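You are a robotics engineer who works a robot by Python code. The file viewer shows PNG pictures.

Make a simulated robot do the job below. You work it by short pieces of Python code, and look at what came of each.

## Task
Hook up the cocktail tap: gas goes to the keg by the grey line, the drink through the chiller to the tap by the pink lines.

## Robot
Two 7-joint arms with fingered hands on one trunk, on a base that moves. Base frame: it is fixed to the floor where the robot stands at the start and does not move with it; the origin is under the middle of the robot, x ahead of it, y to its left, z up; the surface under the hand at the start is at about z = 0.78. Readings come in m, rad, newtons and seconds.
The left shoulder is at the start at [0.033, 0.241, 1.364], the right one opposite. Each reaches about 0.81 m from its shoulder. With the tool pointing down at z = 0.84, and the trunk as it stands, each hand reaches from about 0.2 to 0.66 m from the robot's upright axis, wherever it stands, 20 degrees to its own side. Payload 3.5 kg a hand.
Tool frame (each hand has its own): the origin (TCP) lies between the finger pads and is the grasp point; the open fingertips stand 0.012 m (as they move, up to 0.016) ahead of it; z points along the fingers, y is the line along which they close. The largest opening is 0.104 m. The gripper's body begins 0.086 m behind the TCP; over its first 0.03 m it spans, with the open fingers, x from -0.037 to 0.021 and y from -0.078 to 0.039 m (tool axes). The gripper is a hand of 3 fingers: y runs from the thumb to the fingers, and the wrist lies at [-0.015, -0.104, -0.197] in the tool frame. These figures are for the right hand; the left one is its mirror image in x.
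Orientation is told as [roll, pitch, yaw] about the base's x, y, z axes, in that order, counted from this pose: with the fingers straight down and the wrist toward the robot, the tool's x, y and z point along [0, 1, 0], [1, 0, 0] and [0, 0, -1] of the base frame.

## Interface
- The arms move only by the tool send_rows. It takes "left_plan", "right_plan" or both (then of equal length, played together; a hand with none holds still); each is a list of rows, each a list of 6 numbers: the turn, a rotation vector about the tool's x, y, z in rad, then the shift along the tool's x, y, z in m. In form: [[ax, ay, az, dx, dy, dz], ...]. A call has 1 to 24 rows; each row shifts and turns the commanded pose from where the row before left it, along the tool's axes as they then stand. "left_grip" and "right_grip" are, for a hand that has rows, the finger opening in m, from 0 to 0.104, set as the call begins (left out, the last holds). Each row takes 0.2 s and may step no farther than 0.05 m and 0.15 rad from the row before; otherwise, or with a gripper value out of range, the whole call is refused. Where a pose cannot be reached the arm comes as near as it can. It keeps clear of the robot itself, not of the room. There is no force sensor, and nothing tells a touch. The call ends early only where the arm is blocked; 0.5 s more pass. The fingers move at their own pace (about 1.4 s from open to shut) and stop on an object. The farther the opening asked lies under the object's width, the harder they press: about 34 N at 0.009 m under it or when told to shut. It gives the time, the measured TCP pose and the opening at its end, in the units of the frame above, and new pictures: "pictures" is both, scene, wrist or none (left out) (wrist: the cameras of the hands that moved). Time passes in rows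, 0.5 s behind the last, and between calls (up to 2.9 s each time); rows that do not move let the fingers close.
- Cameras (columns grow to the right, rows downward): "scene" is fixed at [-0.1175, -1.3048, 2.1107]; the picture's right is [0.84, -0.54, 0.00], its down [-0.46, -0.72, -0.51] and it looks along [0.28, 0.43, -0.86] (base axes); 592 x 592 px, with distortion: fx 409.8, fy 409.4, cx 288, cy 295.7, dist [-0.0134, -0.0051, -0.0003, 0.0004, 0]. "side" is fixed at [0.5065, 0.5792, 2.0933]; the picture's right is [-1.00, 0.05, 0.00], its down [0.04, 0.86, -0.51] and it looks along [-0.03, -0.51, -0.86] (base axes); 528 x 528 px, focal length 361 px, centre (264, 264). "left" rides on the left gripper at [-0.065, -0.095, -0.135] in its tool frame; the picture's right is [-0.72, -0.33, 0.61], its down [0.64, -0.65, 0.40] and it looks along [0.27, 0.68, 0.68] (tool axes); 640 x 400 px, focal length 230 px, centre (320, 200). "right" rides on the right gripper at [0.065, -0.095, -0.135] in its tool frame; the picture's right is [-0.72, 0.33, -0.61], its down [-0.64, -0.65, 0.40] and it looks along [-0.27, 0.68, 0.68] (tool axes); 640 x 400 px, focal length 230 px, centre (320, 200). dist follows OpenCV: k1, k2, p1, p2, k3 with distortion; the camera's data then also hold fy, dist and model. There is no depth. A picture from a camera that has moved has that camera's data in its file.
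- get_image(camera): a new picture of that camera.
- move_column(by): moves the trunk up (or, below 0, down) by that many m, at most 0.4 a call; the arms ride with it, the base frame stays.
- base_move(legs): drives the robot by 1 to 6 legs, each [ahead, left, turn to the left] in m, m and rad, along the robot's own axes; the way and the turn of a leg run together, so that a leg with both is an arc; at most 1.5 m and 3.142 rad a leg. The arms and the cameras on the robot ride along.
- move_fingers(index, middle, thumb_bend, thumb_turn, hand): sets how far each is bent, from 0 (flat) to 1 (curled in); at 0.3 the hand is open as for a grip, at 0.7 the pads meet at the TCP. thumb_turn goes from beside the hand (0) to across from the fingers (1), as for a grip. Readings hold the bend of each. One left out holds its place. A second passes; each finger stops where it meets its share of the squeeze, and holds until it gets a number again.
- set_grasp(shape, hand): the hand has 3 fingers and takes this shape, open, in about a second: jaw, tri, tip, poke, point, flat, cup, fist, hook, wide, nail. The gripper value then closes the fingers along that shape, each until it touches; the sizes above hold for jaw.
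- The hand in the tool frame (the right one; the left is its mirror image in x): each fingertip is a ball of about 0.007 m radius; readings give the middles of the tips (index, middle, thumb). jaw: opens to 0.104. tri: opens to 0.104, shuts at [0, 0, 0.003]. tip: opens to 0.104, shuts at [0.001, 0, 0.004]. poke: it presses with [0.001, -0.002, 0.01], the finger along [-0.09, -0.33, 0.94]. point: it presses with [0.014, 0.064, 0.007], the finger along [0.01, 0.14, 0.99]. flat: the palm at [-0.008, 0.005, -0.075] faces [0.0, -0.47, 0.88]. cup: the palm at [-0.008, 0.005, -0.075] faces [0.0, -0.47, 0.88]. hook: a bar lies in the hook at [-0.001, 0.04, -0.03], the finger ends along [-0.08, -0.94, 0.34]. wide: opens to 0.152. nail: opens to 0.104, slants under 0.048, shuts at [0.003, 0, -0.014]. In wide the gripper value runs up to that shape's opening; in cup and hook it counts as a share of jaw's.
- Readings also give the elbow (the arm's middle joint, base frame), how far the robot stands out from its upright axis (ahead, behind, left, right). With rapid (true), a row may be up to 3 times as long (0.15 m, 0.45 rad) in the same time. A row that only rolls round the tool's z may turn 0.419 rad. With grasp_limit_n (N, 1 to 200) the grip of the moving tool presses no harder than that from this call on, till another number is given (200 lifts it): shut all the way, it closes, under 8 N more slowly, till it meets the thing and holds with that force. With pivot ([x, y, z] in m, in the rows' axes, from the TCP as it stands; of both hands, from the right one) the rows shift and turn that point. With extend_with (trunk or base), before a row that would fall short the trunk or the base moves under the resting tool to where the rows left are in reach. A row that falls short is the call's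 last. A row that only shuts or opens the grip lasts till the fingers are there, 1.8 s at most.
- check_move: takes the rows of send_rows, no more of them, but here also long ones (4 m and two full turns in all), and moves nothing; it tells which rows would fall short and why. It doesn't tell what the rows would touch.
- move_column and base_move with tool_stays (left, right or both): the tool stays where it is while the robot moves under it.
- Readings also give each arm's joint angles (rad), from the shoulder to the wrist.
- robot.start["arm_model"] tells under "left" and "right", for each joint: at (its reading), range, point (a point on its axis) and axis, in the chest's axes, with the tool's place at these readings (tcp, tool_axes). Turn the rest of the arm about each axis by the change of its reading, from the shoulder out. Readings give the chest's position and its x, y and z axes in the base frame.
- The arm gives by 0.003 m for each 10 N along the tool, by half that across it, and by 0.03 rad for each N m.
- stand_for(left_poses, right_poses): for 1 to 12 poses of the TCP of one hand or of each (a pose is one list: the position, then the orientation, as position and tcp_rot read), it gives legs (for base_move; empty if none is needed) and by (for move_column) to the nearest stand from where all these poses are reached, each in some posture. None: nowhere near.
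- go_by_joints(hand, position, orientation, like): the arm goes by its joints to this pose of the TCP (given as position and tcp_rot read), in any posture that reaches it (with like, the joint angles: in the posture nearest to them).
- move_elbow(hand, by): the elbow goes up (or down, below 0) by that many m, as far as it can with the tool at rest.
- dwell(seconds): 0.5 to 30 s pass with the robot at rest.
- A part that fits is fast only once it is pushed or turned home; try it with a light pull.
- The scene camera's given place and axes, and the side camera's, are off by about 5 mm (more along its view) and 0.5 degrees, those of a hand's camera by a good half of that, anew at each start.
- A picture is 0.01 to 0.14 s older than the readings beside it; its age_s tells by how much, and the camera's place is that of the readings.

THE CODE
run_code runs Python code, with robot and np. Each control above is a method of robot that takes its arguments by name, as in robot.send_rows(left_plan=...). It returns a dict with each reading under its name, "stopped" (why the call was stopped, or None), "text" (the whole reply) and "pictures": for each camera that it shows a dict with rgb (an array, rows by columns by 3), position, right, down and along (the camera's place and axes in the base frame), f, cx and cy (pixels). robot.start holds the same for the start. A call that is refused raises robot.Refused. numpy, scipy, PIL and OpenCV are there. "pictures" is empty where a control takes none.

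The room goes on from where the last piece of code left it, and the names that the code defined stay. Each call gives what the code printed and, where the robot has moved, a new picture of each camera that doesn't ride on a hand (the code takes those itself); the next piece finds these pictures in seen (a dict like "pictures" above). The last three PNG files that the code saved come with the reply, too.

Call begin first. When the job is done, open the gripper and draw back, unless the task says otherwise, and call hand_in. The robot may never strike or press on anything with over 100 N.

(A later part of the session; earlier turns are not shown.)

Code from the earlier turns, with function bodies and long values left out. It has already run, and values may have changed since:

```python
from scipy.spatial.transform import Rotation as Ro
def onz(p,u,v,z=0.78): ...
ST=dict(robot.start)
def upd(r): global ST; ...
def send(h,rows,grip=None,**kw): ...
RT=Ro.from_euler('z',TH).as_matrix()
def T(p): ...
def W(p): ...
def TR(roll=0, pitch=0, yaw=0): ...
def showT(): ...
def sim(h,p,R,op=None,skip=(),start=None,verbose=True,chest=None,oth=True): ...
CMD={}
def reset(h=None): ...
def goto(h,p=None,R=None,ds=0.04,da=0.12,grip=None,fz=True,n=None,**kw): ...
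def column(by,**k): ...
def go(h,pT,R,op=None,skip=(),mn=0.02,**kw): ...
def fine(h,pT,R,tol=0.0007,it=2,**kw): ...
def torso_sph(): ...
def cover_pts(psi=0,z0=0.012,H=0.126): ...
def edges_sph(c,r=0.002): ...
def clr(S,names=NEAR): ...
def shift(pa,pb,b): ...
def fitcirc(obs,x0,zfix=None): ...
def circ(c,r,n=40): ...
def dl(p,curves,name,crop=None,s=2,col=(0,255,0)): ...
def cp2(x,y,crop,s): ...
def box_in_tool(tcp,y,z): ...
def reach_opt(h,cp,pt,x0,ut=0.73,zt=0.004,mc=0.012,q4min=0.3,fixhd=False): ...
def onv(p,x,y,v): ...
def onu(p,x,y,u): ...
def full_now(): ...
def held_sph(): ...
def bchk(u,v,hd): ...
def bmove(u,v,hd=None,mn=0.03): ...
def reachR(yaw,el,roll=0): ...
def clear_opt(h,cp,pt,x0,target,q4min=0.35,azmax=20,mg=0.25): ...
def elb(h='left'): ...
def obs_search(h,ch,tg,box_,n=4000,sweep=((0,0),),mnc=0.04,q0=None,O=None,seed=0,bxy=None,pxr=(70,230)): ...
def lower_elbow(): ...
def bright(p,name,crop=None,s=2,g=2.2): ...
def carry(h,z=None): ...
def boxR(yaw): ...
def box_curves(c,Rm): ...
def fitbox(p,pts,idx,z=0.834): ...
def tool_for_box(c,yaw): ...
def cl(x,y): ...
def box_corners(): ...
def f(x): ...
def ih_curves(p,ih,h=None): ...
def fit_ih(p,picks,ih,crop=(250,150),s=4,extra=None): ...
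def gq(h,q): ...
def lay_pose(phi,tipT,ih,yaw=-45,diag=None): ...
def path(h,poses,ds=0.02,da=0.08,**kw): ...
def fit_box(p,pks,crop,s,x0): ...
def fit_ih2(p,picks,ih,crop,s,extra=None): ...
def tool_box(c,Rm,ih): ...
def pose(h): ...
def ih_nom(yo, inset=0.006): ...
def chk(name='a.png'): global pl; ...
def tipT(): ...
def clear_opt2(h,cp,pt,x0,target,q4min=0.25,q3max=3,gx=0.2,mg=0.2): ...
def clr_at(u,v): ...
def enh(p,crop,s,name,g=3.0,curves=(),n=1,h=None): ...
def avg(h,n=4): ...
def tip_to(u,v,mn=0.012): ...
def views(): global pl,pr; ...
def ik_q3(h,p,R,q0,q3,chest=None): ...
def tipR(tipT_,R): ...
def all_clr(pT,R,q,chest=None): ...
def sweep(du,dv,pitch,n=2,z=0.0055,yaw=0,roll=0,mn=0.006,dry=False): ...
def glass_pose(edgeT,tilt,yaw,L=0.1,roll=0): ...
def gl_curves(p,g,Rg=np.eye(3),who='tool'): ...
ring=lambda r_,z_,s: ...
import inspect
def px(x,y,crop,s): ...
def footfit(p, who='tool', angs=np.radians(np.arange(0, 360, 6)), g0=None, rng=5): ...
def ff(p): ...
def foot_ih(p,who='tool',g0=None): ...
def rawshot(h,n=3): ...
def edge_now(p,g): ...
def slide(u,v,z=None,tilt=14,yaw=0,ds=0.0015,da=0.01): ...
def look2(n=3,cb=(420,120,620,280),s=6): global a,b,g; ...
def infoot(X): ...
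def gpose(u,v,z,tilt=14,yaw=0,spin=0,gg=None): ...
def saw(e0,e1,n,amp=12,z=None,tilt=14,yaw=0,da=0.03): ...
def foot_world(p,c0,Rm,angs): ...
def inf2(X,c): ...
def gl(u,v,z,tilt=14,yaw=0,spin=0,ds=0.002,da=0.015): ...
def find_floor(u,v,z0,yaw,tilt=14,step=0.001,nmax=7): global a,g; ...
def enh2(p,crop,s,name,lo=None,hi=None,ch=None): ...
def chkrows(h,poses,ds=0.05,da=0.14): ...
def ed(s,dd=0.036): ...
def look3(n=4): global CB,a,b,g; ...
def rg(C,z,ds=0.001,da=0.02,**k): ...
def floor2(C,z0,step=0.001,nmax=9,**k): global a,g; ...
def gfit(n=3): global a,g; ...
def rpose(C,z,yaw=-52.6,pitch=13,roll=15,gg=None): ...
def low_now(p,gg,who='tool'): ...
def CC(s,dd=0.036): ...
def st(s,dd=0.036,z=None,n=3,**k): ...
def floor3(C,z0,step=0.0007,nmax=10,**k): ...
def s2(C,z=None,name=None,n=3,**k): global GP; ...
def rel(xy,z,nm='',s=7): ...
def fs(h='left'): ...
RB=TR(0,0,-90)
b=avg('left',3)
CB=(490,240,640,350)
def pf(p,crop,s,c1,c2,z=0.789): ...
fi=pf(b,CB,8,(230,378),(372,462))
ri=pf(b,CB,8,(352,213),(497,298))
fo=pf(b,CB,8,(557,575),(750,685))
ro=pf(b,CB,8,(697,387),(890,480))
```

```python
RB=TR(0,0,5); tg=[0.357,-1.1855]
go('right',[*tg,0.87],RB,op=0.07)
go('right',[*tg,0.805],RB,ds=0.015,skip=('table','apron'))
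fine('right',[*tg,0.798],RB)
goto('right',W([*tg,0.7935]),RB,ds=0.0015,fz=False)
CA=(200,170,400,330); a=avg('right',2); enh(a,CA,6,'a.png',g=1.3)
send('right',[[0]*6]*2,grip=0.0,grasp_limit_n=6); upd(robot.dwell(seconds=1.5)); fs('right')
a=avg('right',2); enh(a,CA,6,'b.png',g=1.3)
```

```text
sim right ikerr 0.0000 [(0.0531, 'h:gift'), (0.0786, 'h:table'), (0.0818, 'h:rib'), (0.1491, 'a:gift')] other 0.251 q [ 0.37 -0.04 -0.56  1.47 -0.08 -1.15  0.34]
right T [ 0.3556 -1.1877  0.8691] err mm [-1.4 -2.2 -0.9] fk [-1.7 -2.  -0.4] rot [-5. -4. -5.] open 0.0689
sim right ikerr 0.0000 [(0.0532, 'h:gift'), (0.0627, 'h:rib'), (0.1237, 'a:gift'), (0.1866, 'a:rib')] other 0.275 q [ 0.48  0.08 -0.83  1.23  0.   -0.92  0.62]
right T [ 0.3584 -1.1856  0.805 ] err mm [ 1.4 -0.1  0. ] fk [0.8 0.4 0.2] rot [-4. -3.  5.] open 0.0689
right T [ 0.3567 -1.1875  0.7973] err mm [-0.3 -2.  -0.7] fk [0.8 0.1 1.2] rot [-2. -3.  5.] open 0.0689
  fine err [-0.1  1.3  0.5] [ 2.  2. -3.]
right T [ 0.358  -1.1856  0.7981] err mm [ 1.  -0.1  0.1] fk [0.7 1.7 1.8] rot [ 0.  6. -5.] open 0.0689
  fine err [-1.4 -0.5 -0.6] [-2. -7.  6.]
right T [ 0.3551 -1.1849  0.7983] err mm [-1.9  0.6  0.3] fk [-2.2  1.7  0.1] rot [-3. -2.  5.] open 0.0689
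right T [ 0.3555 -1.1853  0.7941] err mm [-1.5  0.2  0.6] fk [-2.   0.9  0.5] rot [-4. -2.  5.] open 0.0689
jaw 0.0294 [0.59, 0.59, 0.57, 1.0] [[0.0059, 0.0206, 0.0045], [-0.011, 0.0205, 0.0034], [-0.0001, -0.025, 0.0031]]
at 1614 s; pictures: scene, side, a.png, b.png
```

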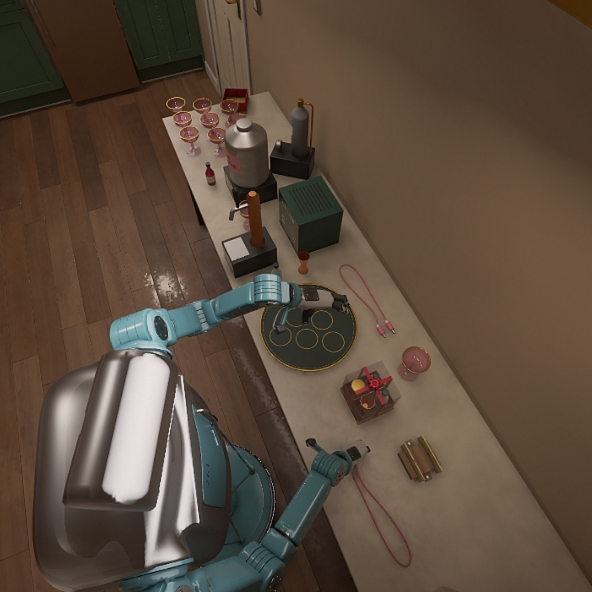

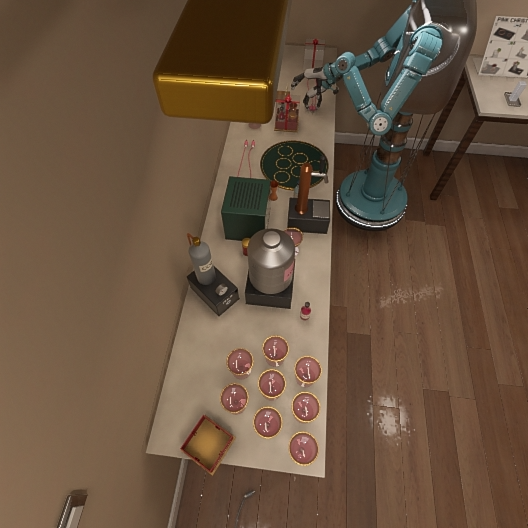

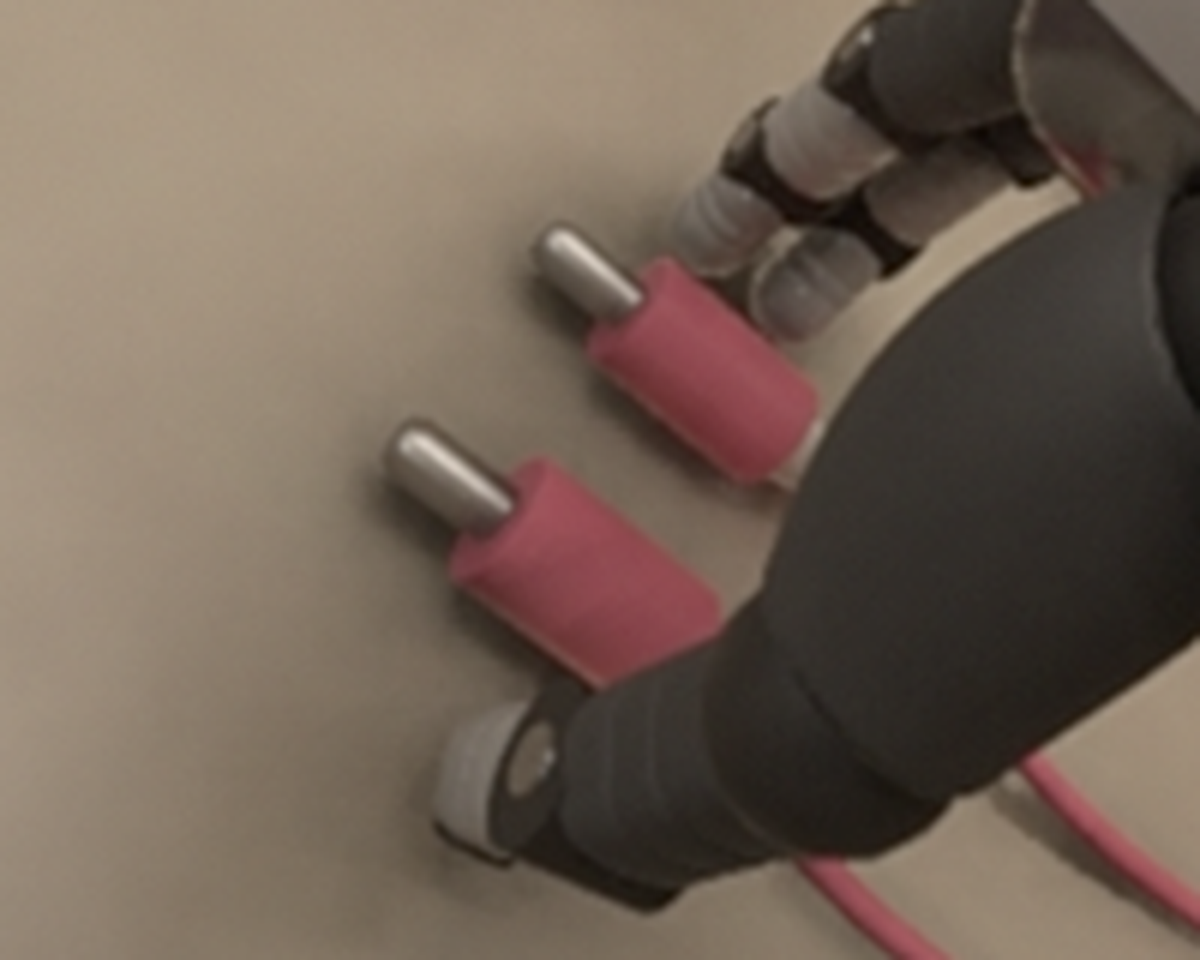

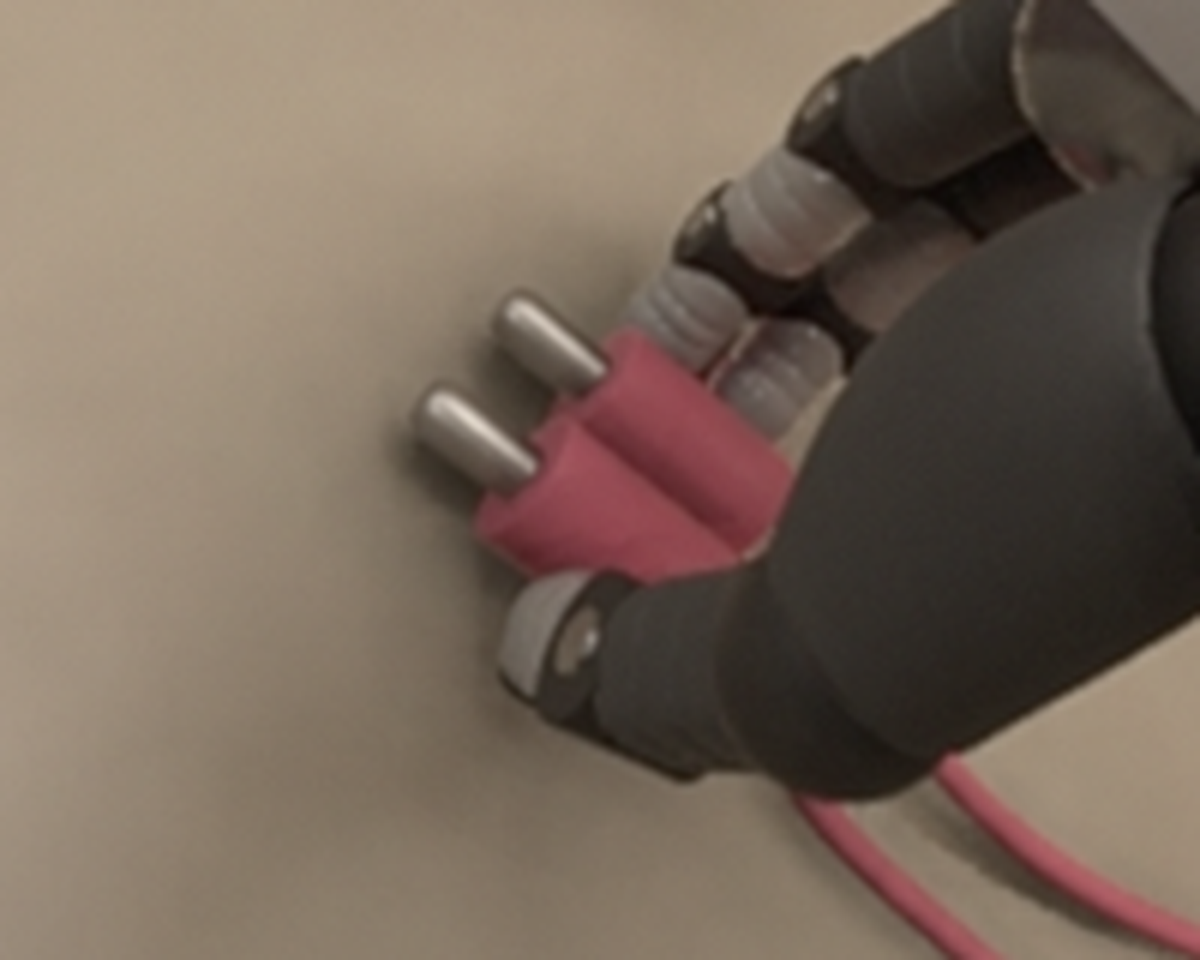

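```python
goto('right',W([*tg,0.803]),RB,ds=0.0015,fz=False); fs('right')
a=avg('right',2); enh(a,CA,6,'a.png',g=1.3)
if ST['right_opening']>0.027:
    goto('right',W([*tg,0.83]),RB,ds=0.004,fz=False); upd(robot.dwell(seconds=2)); fs('right')
    a=avg('right',2); enh(a,CA,6,'b.png',g=1.3)
```

```text
right T [ 0.3551 -1.1834  0.8013] err mm [-1.9  2.1 -1.7] fk [-1.5  0.8  0.2] rot [-4. -2.  5.] open 0.0294
jaw 0.0294 [0.59, 0.59, 0.56, 1.0] [[0.0063, 0.0196, 0.005], [-0.011, 0.0205, 0.0034], [-0.0001, -0.025, 0.0031]]
right T [ 0.3556 -1.1849  0.8302] err mm [-1.4  0.6  0.2] fk [-1.4  0.7  1. ] rot [-3. -2.  5.] open 0.0305
jaw 0.0298 [0.59, 0.59, 0.56, 1.0] [[0.0063, 0.0196, 0.005], [-0.011, 0.0205, 0.0034], [-0.0001, -0.025, 0.0031]]
at 1623 s; pictures: scene, side, a.png, b.png
```

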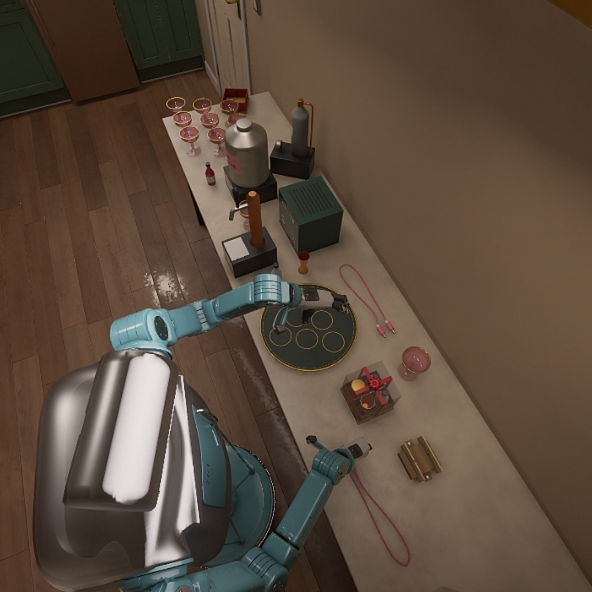

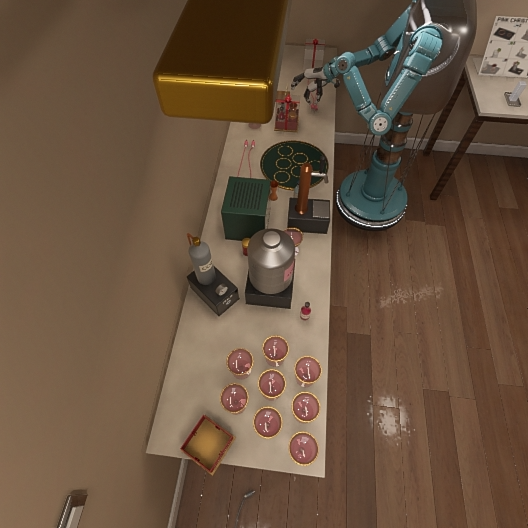

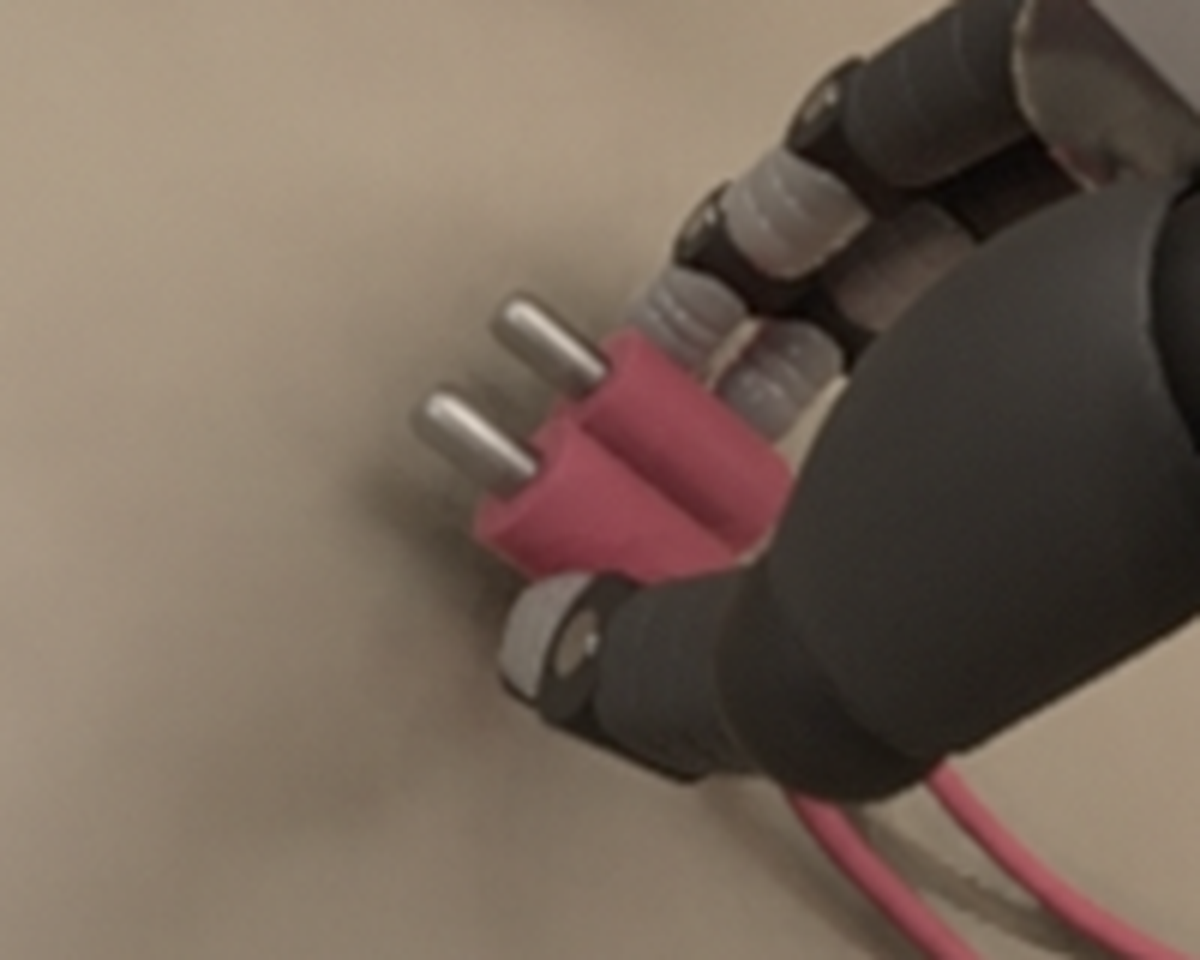

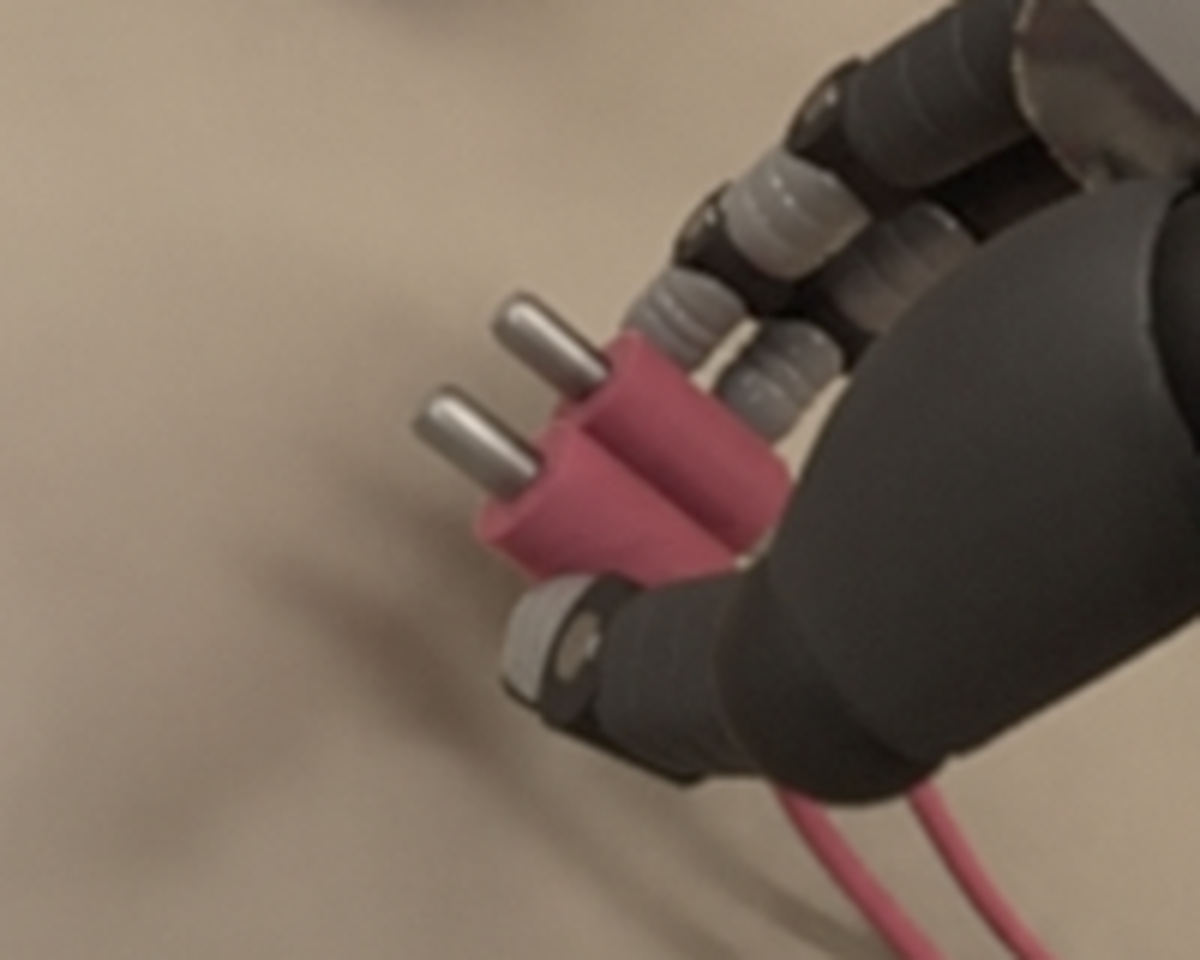

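```python
path('right',[([0.37,-1.24,0.92],TR(0,0,-5)),([0.40,-1.25,1.02],TR(0,0,-15)),([0.41,-1.24,1.10],TR(0,0,-20))],ds=0.008,da=0.03); fs('right')
upd(robot.set_grasp(shape='hook',hand='left')); send('left',[[0]*6]*2,grip=0.104); fs()
def thumbdown(hole,ax_deg,pitch=0,pt=(0,0.022,-0.05)):
    zd=np.radians(ax_deg+41); z=np.array([np.cos(zd),np.sin(zd),0]); x=np.array([0,0,1.]); y=np.cross(z,x)
    Rt=np.stack([x,y,z],1); ax=np.array([-np.sin(np.radians(ax_deg)),np.cos(np.radians(ax_deg)),0])
    Rt=Ro.from_rotvec(ax*np.radians(pitch)).as_matrix()@Rt
    return np.array(hole)-Rt@np.array(pt),RT@Rt
pr,Rr=pose('right'); S=T(pr+Rr@[-0.027,0,0.004]); print(S)
for axd in (-20,-35):
  for pt in (0,15):
    p,R=thumbdown([S[0],S[1],1.0],axd,pt); print(axd,pt,p); sim('left',W(p),R,op=0.1)
a=avg('right',2); enh(a,(0,0,640,400),2,'a.png',g=1.3)
```

```text
right T [ 0.4072 -1.2393  1.101 ] err mm [-2.8  0.7  1. ] rot [ 2. -2.  9.] q [1.096, 0.223, -0.935, 1.637, 0.391, -1.784, 1.066]
jaw 0.0001 [0.7, 0.71, 0.7, 1.0] [[0.006, 0.0038, 0.0039], [-0.0112, 0.0009, 0.0045], [0.0003, -0.0048, 0.0027]]
hook 0.0399 [0.6, 0.52, 0.77, 0.13] [[-0.0083, 0.0328, -0.0175], [0.0097, 0.0368, -0.0104], [-0.0492, 0.0489, -0.0422]]
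[ 0.3983 -1.2645  1.0969]
-20 0 [ 0.4371 -1.226   1.    ]
sim left ikerr 0.0000 [(0.0808, 'h:gift'), (0.127, 'h:table'), (0.15, 'h:apron'), (0.1621, 'a:gift')] other 0.030 q [ 0.68 -0.13 -1.28  1.04 -1.11 -1.01  0.2 ]
-20 15 [ 0.4364 -1.2258  0.994 ]
sim left ikerr 0.0000 [(0.0842, 'h:gift'), (0.1417, 'h:rib'), (0.1676, 'h:table'), (0.176, 'a:gift')] other 0.024 q [ 0.74 -0.1  -1.25  1.19 -0.67 -1.06 -0.13]
-35 0 [ 0.4457 -1.2374  1.    ]
sim left ikerr 0.0000 [(0.0787, 'h:gift'), (0.127, 'h:table'), (0.1347, 'a:gift'), (0.15, 'h:apron')] other 0.028 q [ 0.63 -0.01 -1.17  1.17 -1.2  -0.66  0.2 ]
-35 15 [ 0.4451 -1.2369  0.994 ]
sim left ikerr 0.0000 [(0.0822, 'h:gift'), (0.1425, 'h:rib'), (0.153, 'a:gift'), (0.1676, 'h:table')] other 0.029 q [ 0.72  0.02 -1.19  1.3  -0.57 -0.76 -0.3 ]
at 1638 s; pictures: scene, side, a.png
```

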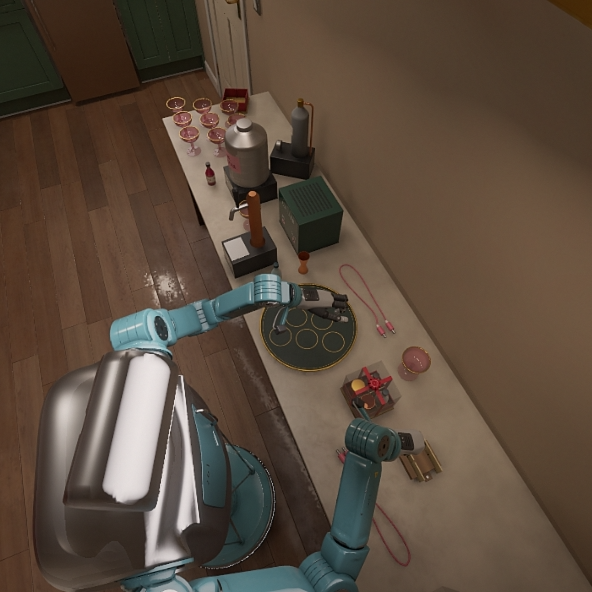

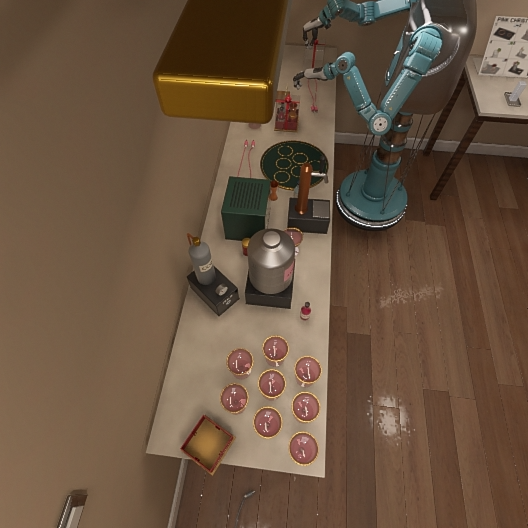

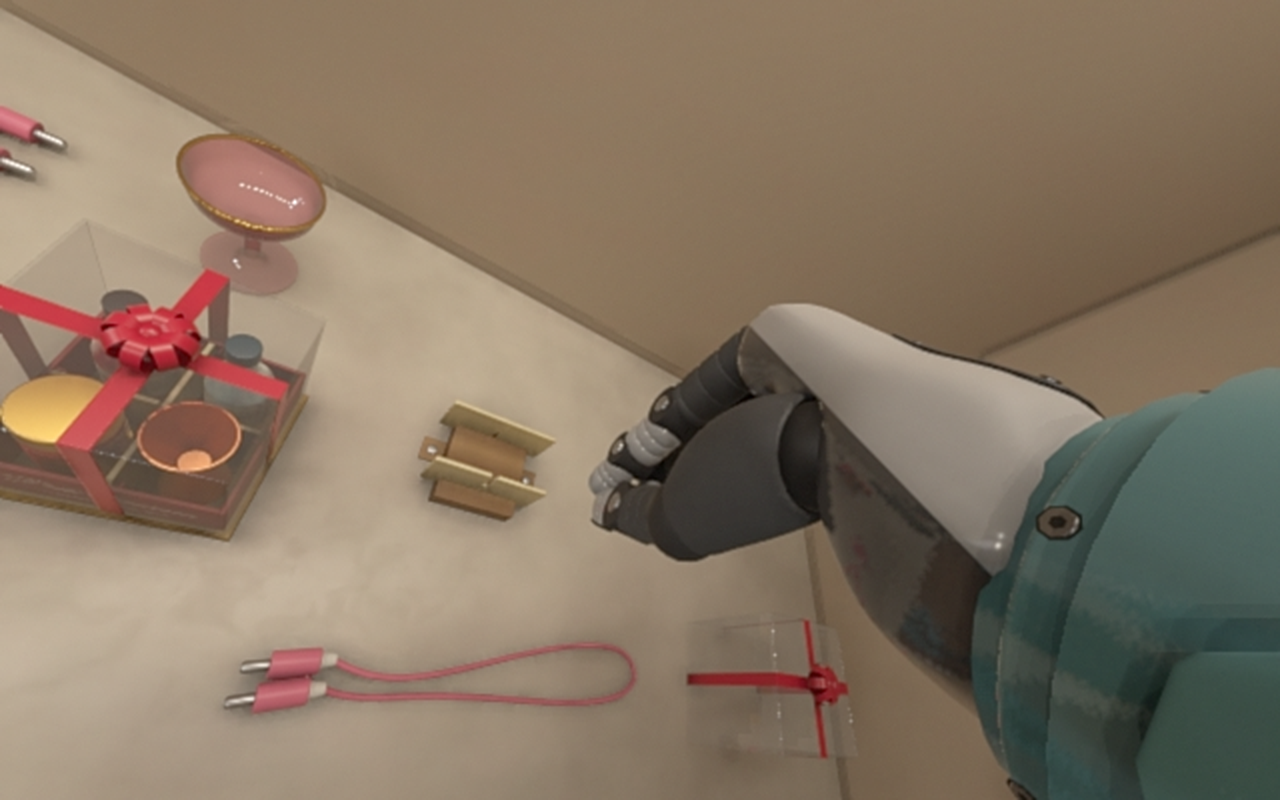

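```python
upd(robot.set_grasp(shape='jaw',hand='left')); reset('left')
go('right',[0.345,-1.20,0.90],TR(0,0,0))
a=avg('right',3); CA=(140,170,340,330); enh(a,CA,6,'a.png',g=1.3); showT()
```

```text
sim right ikerr 0.0000 [(0.0813, 'h:gift'), (0.1086, 'h:table'), (0.1282, 'h:rib'), (0.1792, 'a:gift')] other 0.192 q [ 0.74  0.33 -1.17  1.63  0.22 -1.26  1.  ]
right T [ 0.3422 -1.1986  0.8989] err mm [-2.8  1.4 -1.1] fk [-1.9  1.2  0.2] rot [ 1. -4. 10.] open 0.0001
left T [ 0.4004 -0.8603  1.103 ] rpy [ -0.2 -15.1 -10. ] open 0.0982 q [0.311, 0.524, 0.016, 2.246, 0.429, -1.532, 0.3] elb [ 0.0761 -0.7153  1.0782]
right T [ 0.3422 -1.1986  0.8989] rpy [ 0.1 -0.2  0.6] open 0.0001 q [0.726, 0.333, -1.161, 1.642, 0.208, -1.253, 0.993] elb [ 0.0566 -1.4305  1.0991]
base (array([-0.12  , -1.0767]), -0.167) chest [-0.1016 -1.0831  1.3232] t 1643.5
at 1645 s; pictures: scene, side, a.png
```

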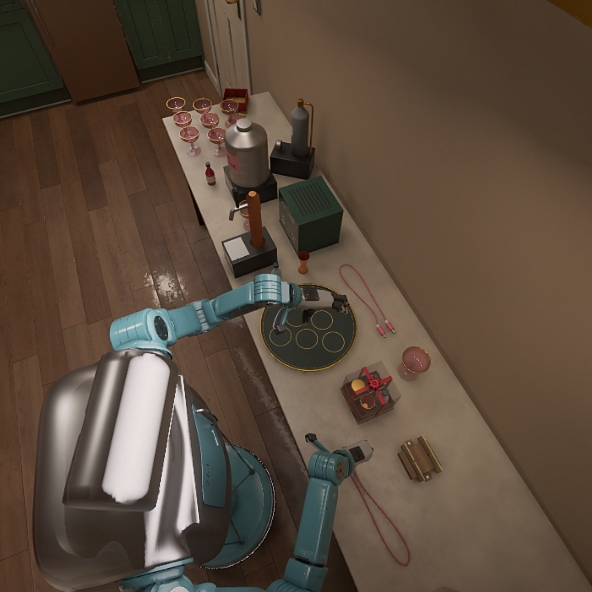

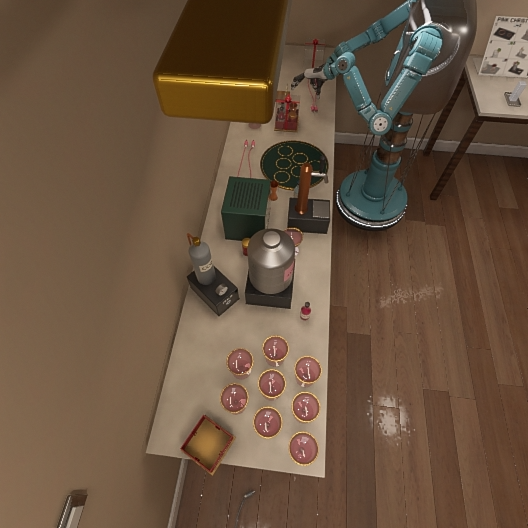

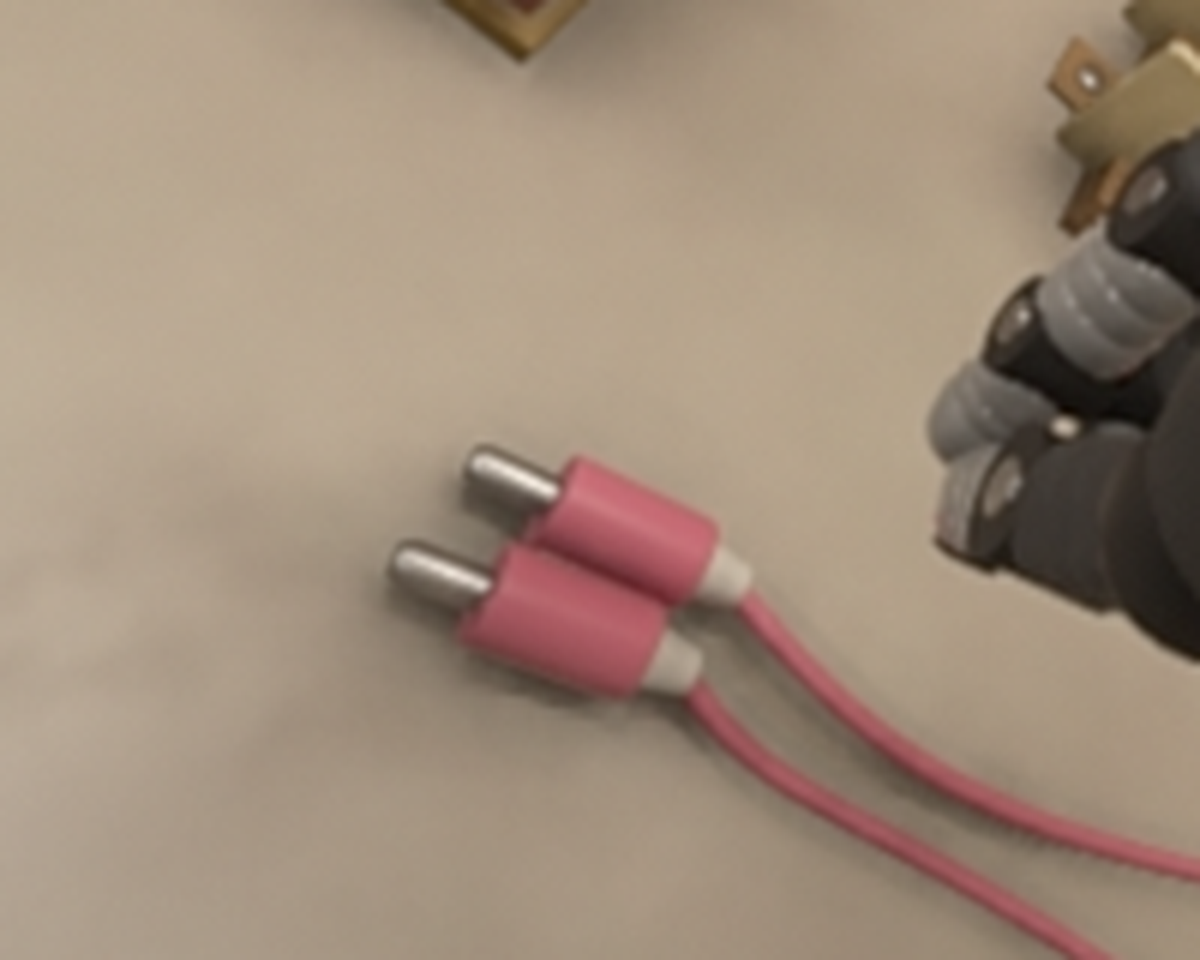

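```python
to=T(onz(a,*px(393,565,CA,6),0.789)); bo=T(onz(a,*px(700,675,CA,6),0.789)); ti=T(onz(a,*px(466,467,CA,6),0.789)); bi=T(onz(a,*px(748,585,CA,6),0.789)); print(to,bo,ti,bi)
d_=(to-bo)[:2]; d_/=np.linalg.norm(d_); yw=np.degrees(np.arctan2(d_[1],d_[0]))-90; print(yw); n_=np.array([d_[1],-d_[0]])
RB=TR(0,0,yw); s0=to[:2]+0.026*d_-0.002*n_
go('right',[*s0,0.83],RB,skip=('table','apron'),ds=0.02)
goto('right',W([*s0,0.7945]),RB,ds=0.005)
goto('right',W([*(s0-0.04*d_-0.002*n_),0.7945]),RB,ds=0.003,fz=False)
a=avg('right',2); CA=(200,170,400,330); enh(a,CA,6,'a.png',g=1.3)
```

```text
[ 0.3233 -1.1541  0.789 ] [ 0.3368 -1.2092  0.789 ] [ 0.3433 -1.1534  0.789 ] [ 0.3557 -1.2086  0.789 ]
13.720217707671722
sim right ikerr 0.0000 [(0.0592, 'h:gift'), (0.1273, 'h:rib'), (0.1439, 'a:gift'), (0.2199, 'h:tray')] other 0.241 q [ 0.67  0.21 -1.29  1.44  0.15 -1.01  0.91]
right T [ 0.3126 -1.1292  0.8297] err mm [-2.6  0.1 -0.3] fk [-1.6 -0.2 -0. ] rot [ 3. -4.  1.] open 0.0001
right T [ 0.3168 -1.1287  0.7971] err mm [1.6 0.6 2.6] fk [2.  1.4 2. ] rot [ 5. -4.  1.] open 0.0001
right T [ 0.3215 -1.1683  0.7953] err mm [-1.3  0.3  0.8] fk [-0.9  0.   1.8] rot [ 5. -4.  1.] open 0.0001
at 1655 s; pictures: scene, side, a.png
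```

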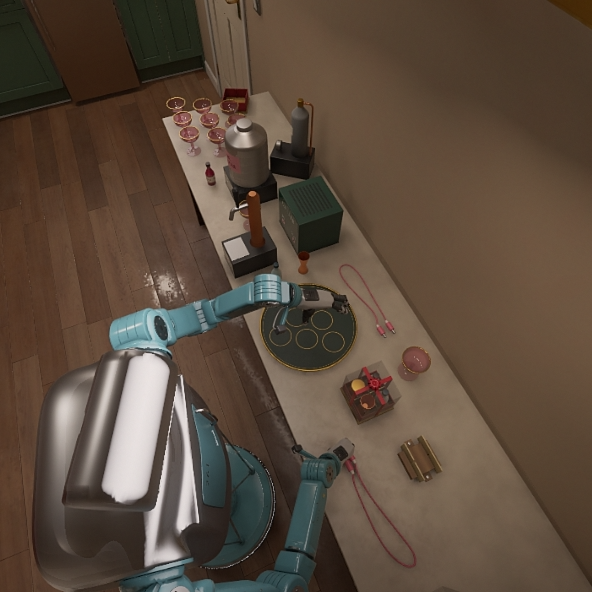

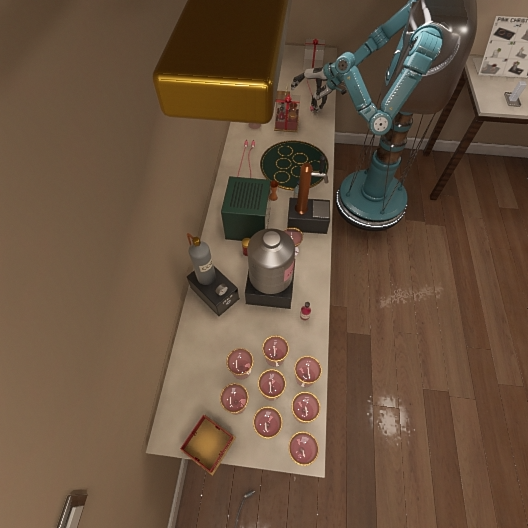

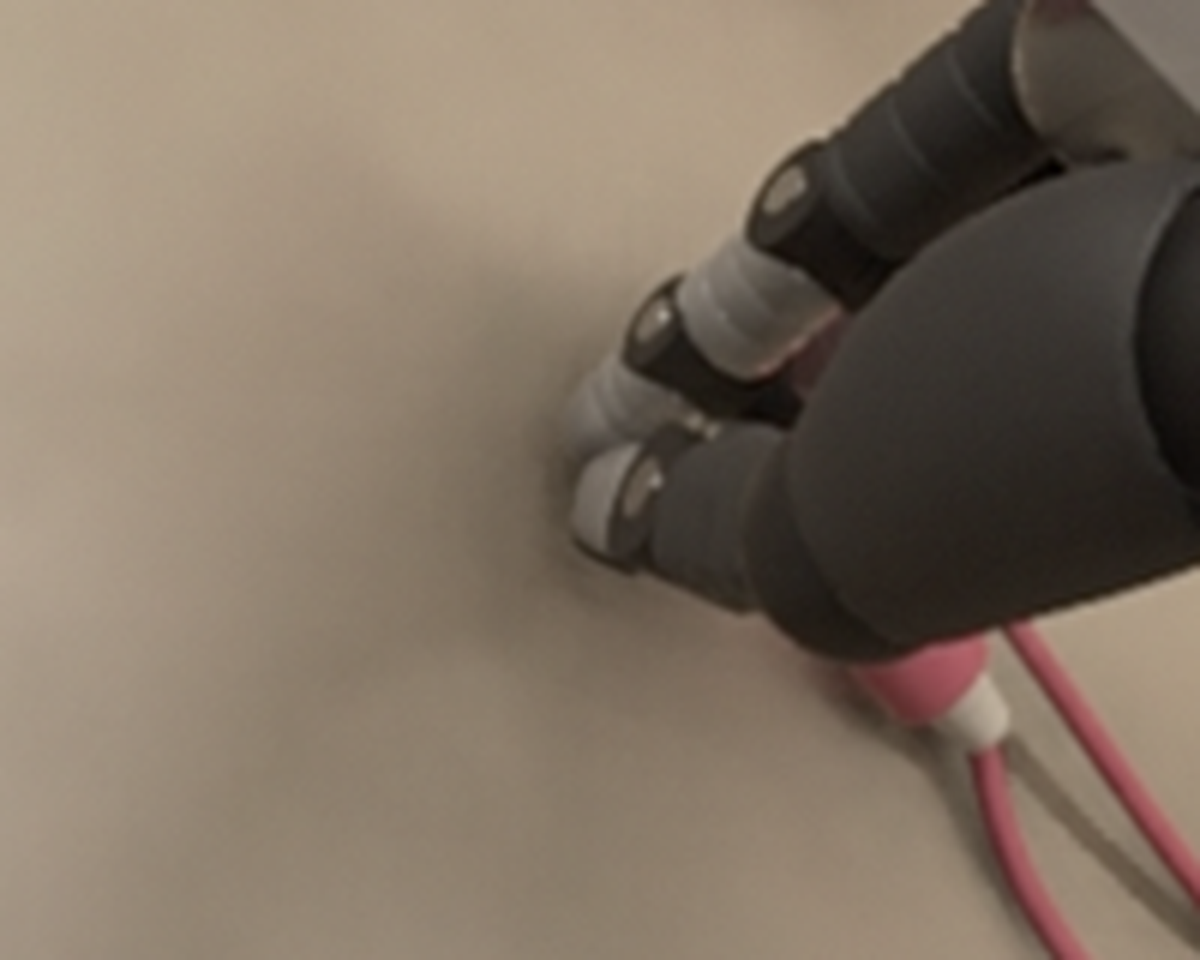

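```python
p=T(CMD['right'][0])
goto('right',W(p+[-0.002,0.006,0.03]),RB,ds=0.008)
go('right',[0.345,-1.22,0.90],TR(0,0,0))
a=avg('right',3); CA=(140,170,340,330); enh(a,CA,6,'a.png',g=1.3)
```

```text
right T [ 0.3211 -1.1631  0.8255] err mm [ 0.4 -0.5  1. ] fk [-0.1 -0.2  2.2] rot [ 5. -4. -1.] open 0.0001
sim right ikerr 0.0000 [(0.0589, 'h:table'), (0.0723, 'h:gift'), (0.0819, 'h:apron'), (0.1282, 'h:rib')] other 0.252 q [ 0.74  0.38 -1.17  1.64  0.24 -1.22  1.  ]
right T [ 0.3445 -1.2199  0.9007] err mm [-0.5  0.1  0.7] fk [-0.1  0.1  1.7] rot [ 1. -3.  2.] open 0.0001
at 1660 s; pictures: scene, side, a.png
```

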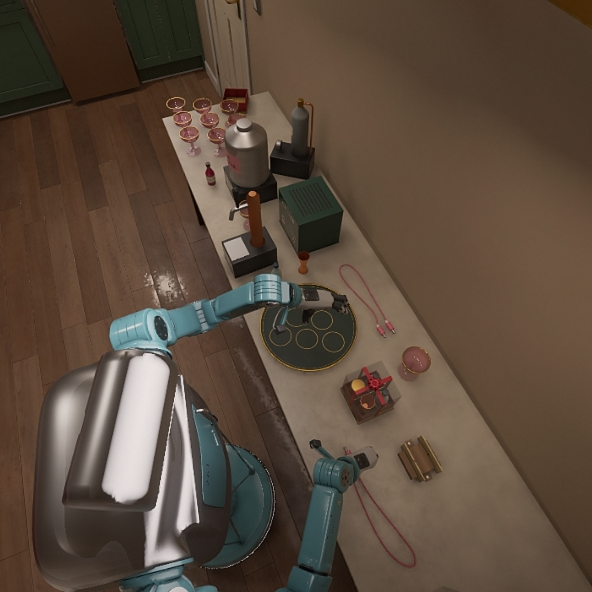

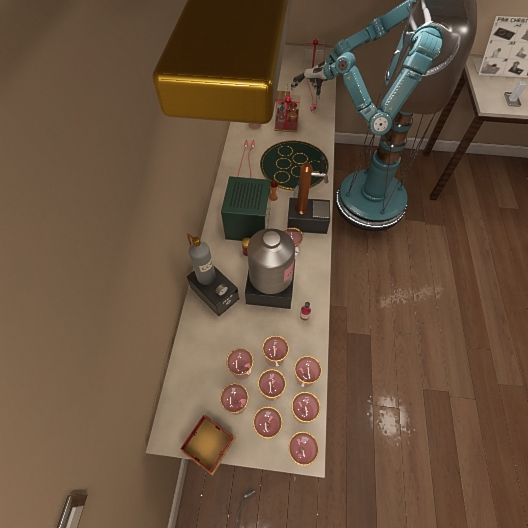

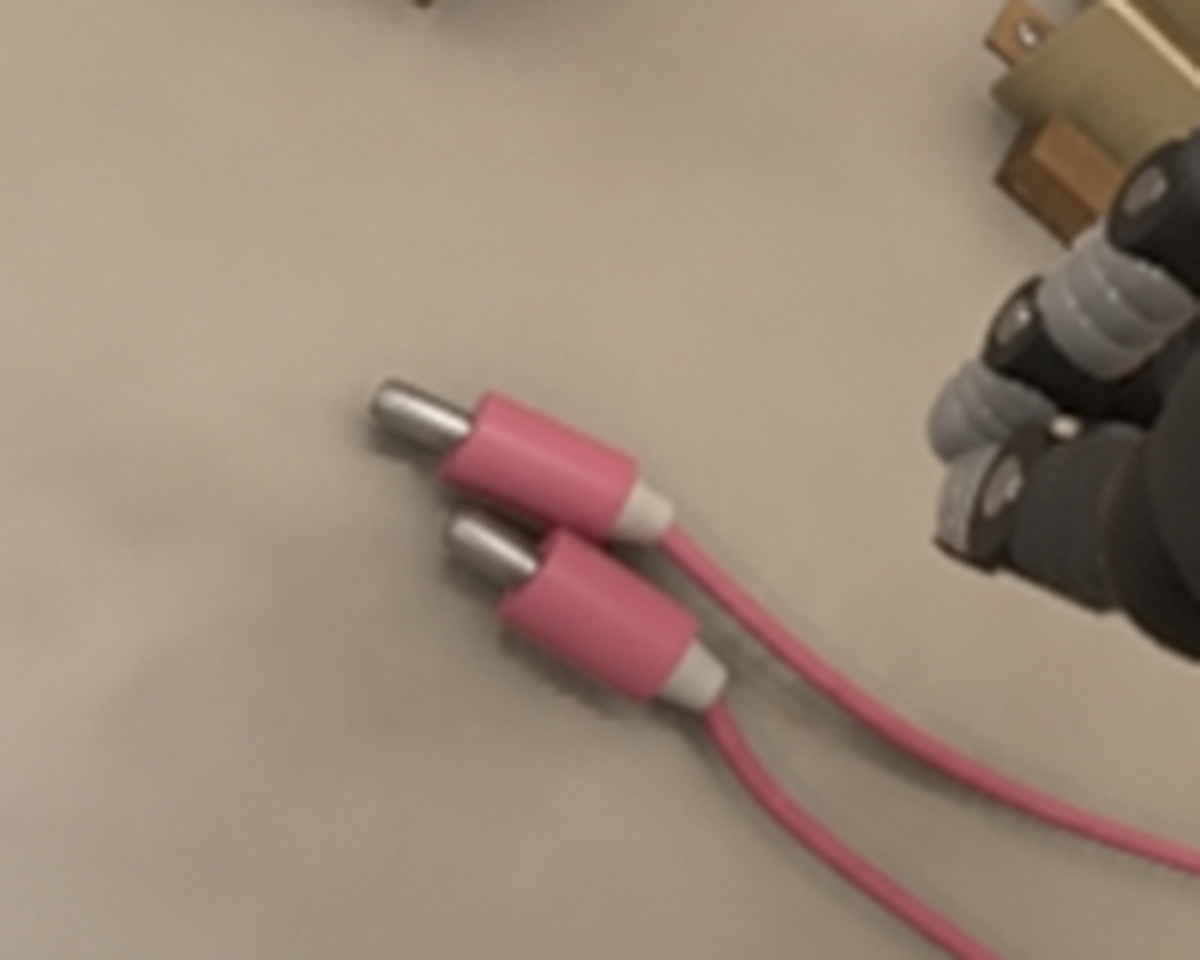

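```python
to=T(onz(a,*px(450,528,CA,6),0.789)); bo=T(onz(a,*px(720,690,CA,6),0.789)); print(to,bo)
d_=(to-bo)[:2]; d_/=np.linalg.norm(d_); yw=np.degrees(np.arctan2(d_[1],d_[0]))-90; print(yw); n_=np.array([d_[1],-d_[0]])
RB=TR(0,0,yw+5); s0=to[:2]+0.026*d_-0.005*n_
go('right',[*s0,0.83],RB,skip=('table','apron'),ds=0.02)
goto('right',W([*s0,0.7945]),RB,ds=0.005)
goto('right',W([*(s0-0.012*d_+0.003*n_),0.7945]),RB,ds=0.003,fz=False)
goto('right',W([*(s0-0.042*d_+0.002*n_),0.7945]),RB,ds=0.003,fz=False)
p=T(CMD['right'][0])
goto('right',W(p+[-0.002,0.006,0.03]),RB,ds=0.008)
go('right',[0.345,-1.22,0.90],TR(0,0,0))
a=avg('right',3); enh(a,CA,6,'a.png',g=1.3)
```

```text
[ 0.3375 -1.1781  0.789 ] [ 0.3406 -1.2349  0.789 ]
3.190536740565605
sim right ikerr 0.0000 [(0.053, 'h:gift'), (0.1145, 'h:rib'), (0.1377, 'a:gift'), (0.2231, 'a:rib')] other 0.253 q [ 0.69  0.22 -1.28  1.4   0.15 -1.02  0.98]
right T [ 0.3297 -1.1521  0.8292] err mm [-1.4  0.4 -0.8] fk [-1.5  0.5  0.5] rot [ 2. -2.  3.] open 0.0001
right T [ 0.3294 -1.153   0.7966] err mm [-1.6 -0.6  2.1] fk [-1.8 -0.7  2.5] rot [ 2. -2.  3.] open 0.0001
right T [ 0.3351 -1.1626  0.7959] err mm [0.4 1.6 1.4] fk [-0.8  1.4  3. ] rot [ 3. -4.  3.] open 0.0001
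right T [ 0.3357 -1.1942  0.7948] err mm [0.3 0.1 0.3] fk [ 0.  -0.   1.6] rot [ 3. -4.  3.] open 0.0001
right T [ 0.3325 -1.189   0.8264] err mm [-0.9 -0.8  1.9] fk [-0.1 -0.2  2.2] rot [ 3. -4.  3.] open 0.0001
sim right ikerr 0.0000 [(0.0718, 'h:table'), (0.0858, 'h:gift'), (0.0948, 'h:apron'), (0.1282, 'h:rib')] other 0.252 q [ 0.74  0.38 -1.17  1.65  0.24 -1.22  1.  ]
right T [ 0.3464 -1.2181  0.9007] err mm [1.4 1.9 0.7] fk [ 0.4  2.5 -0.3] rot [ 2. -2.  4.] open 0.0001
at 1674 s; pictures: scene, side, a.png
```

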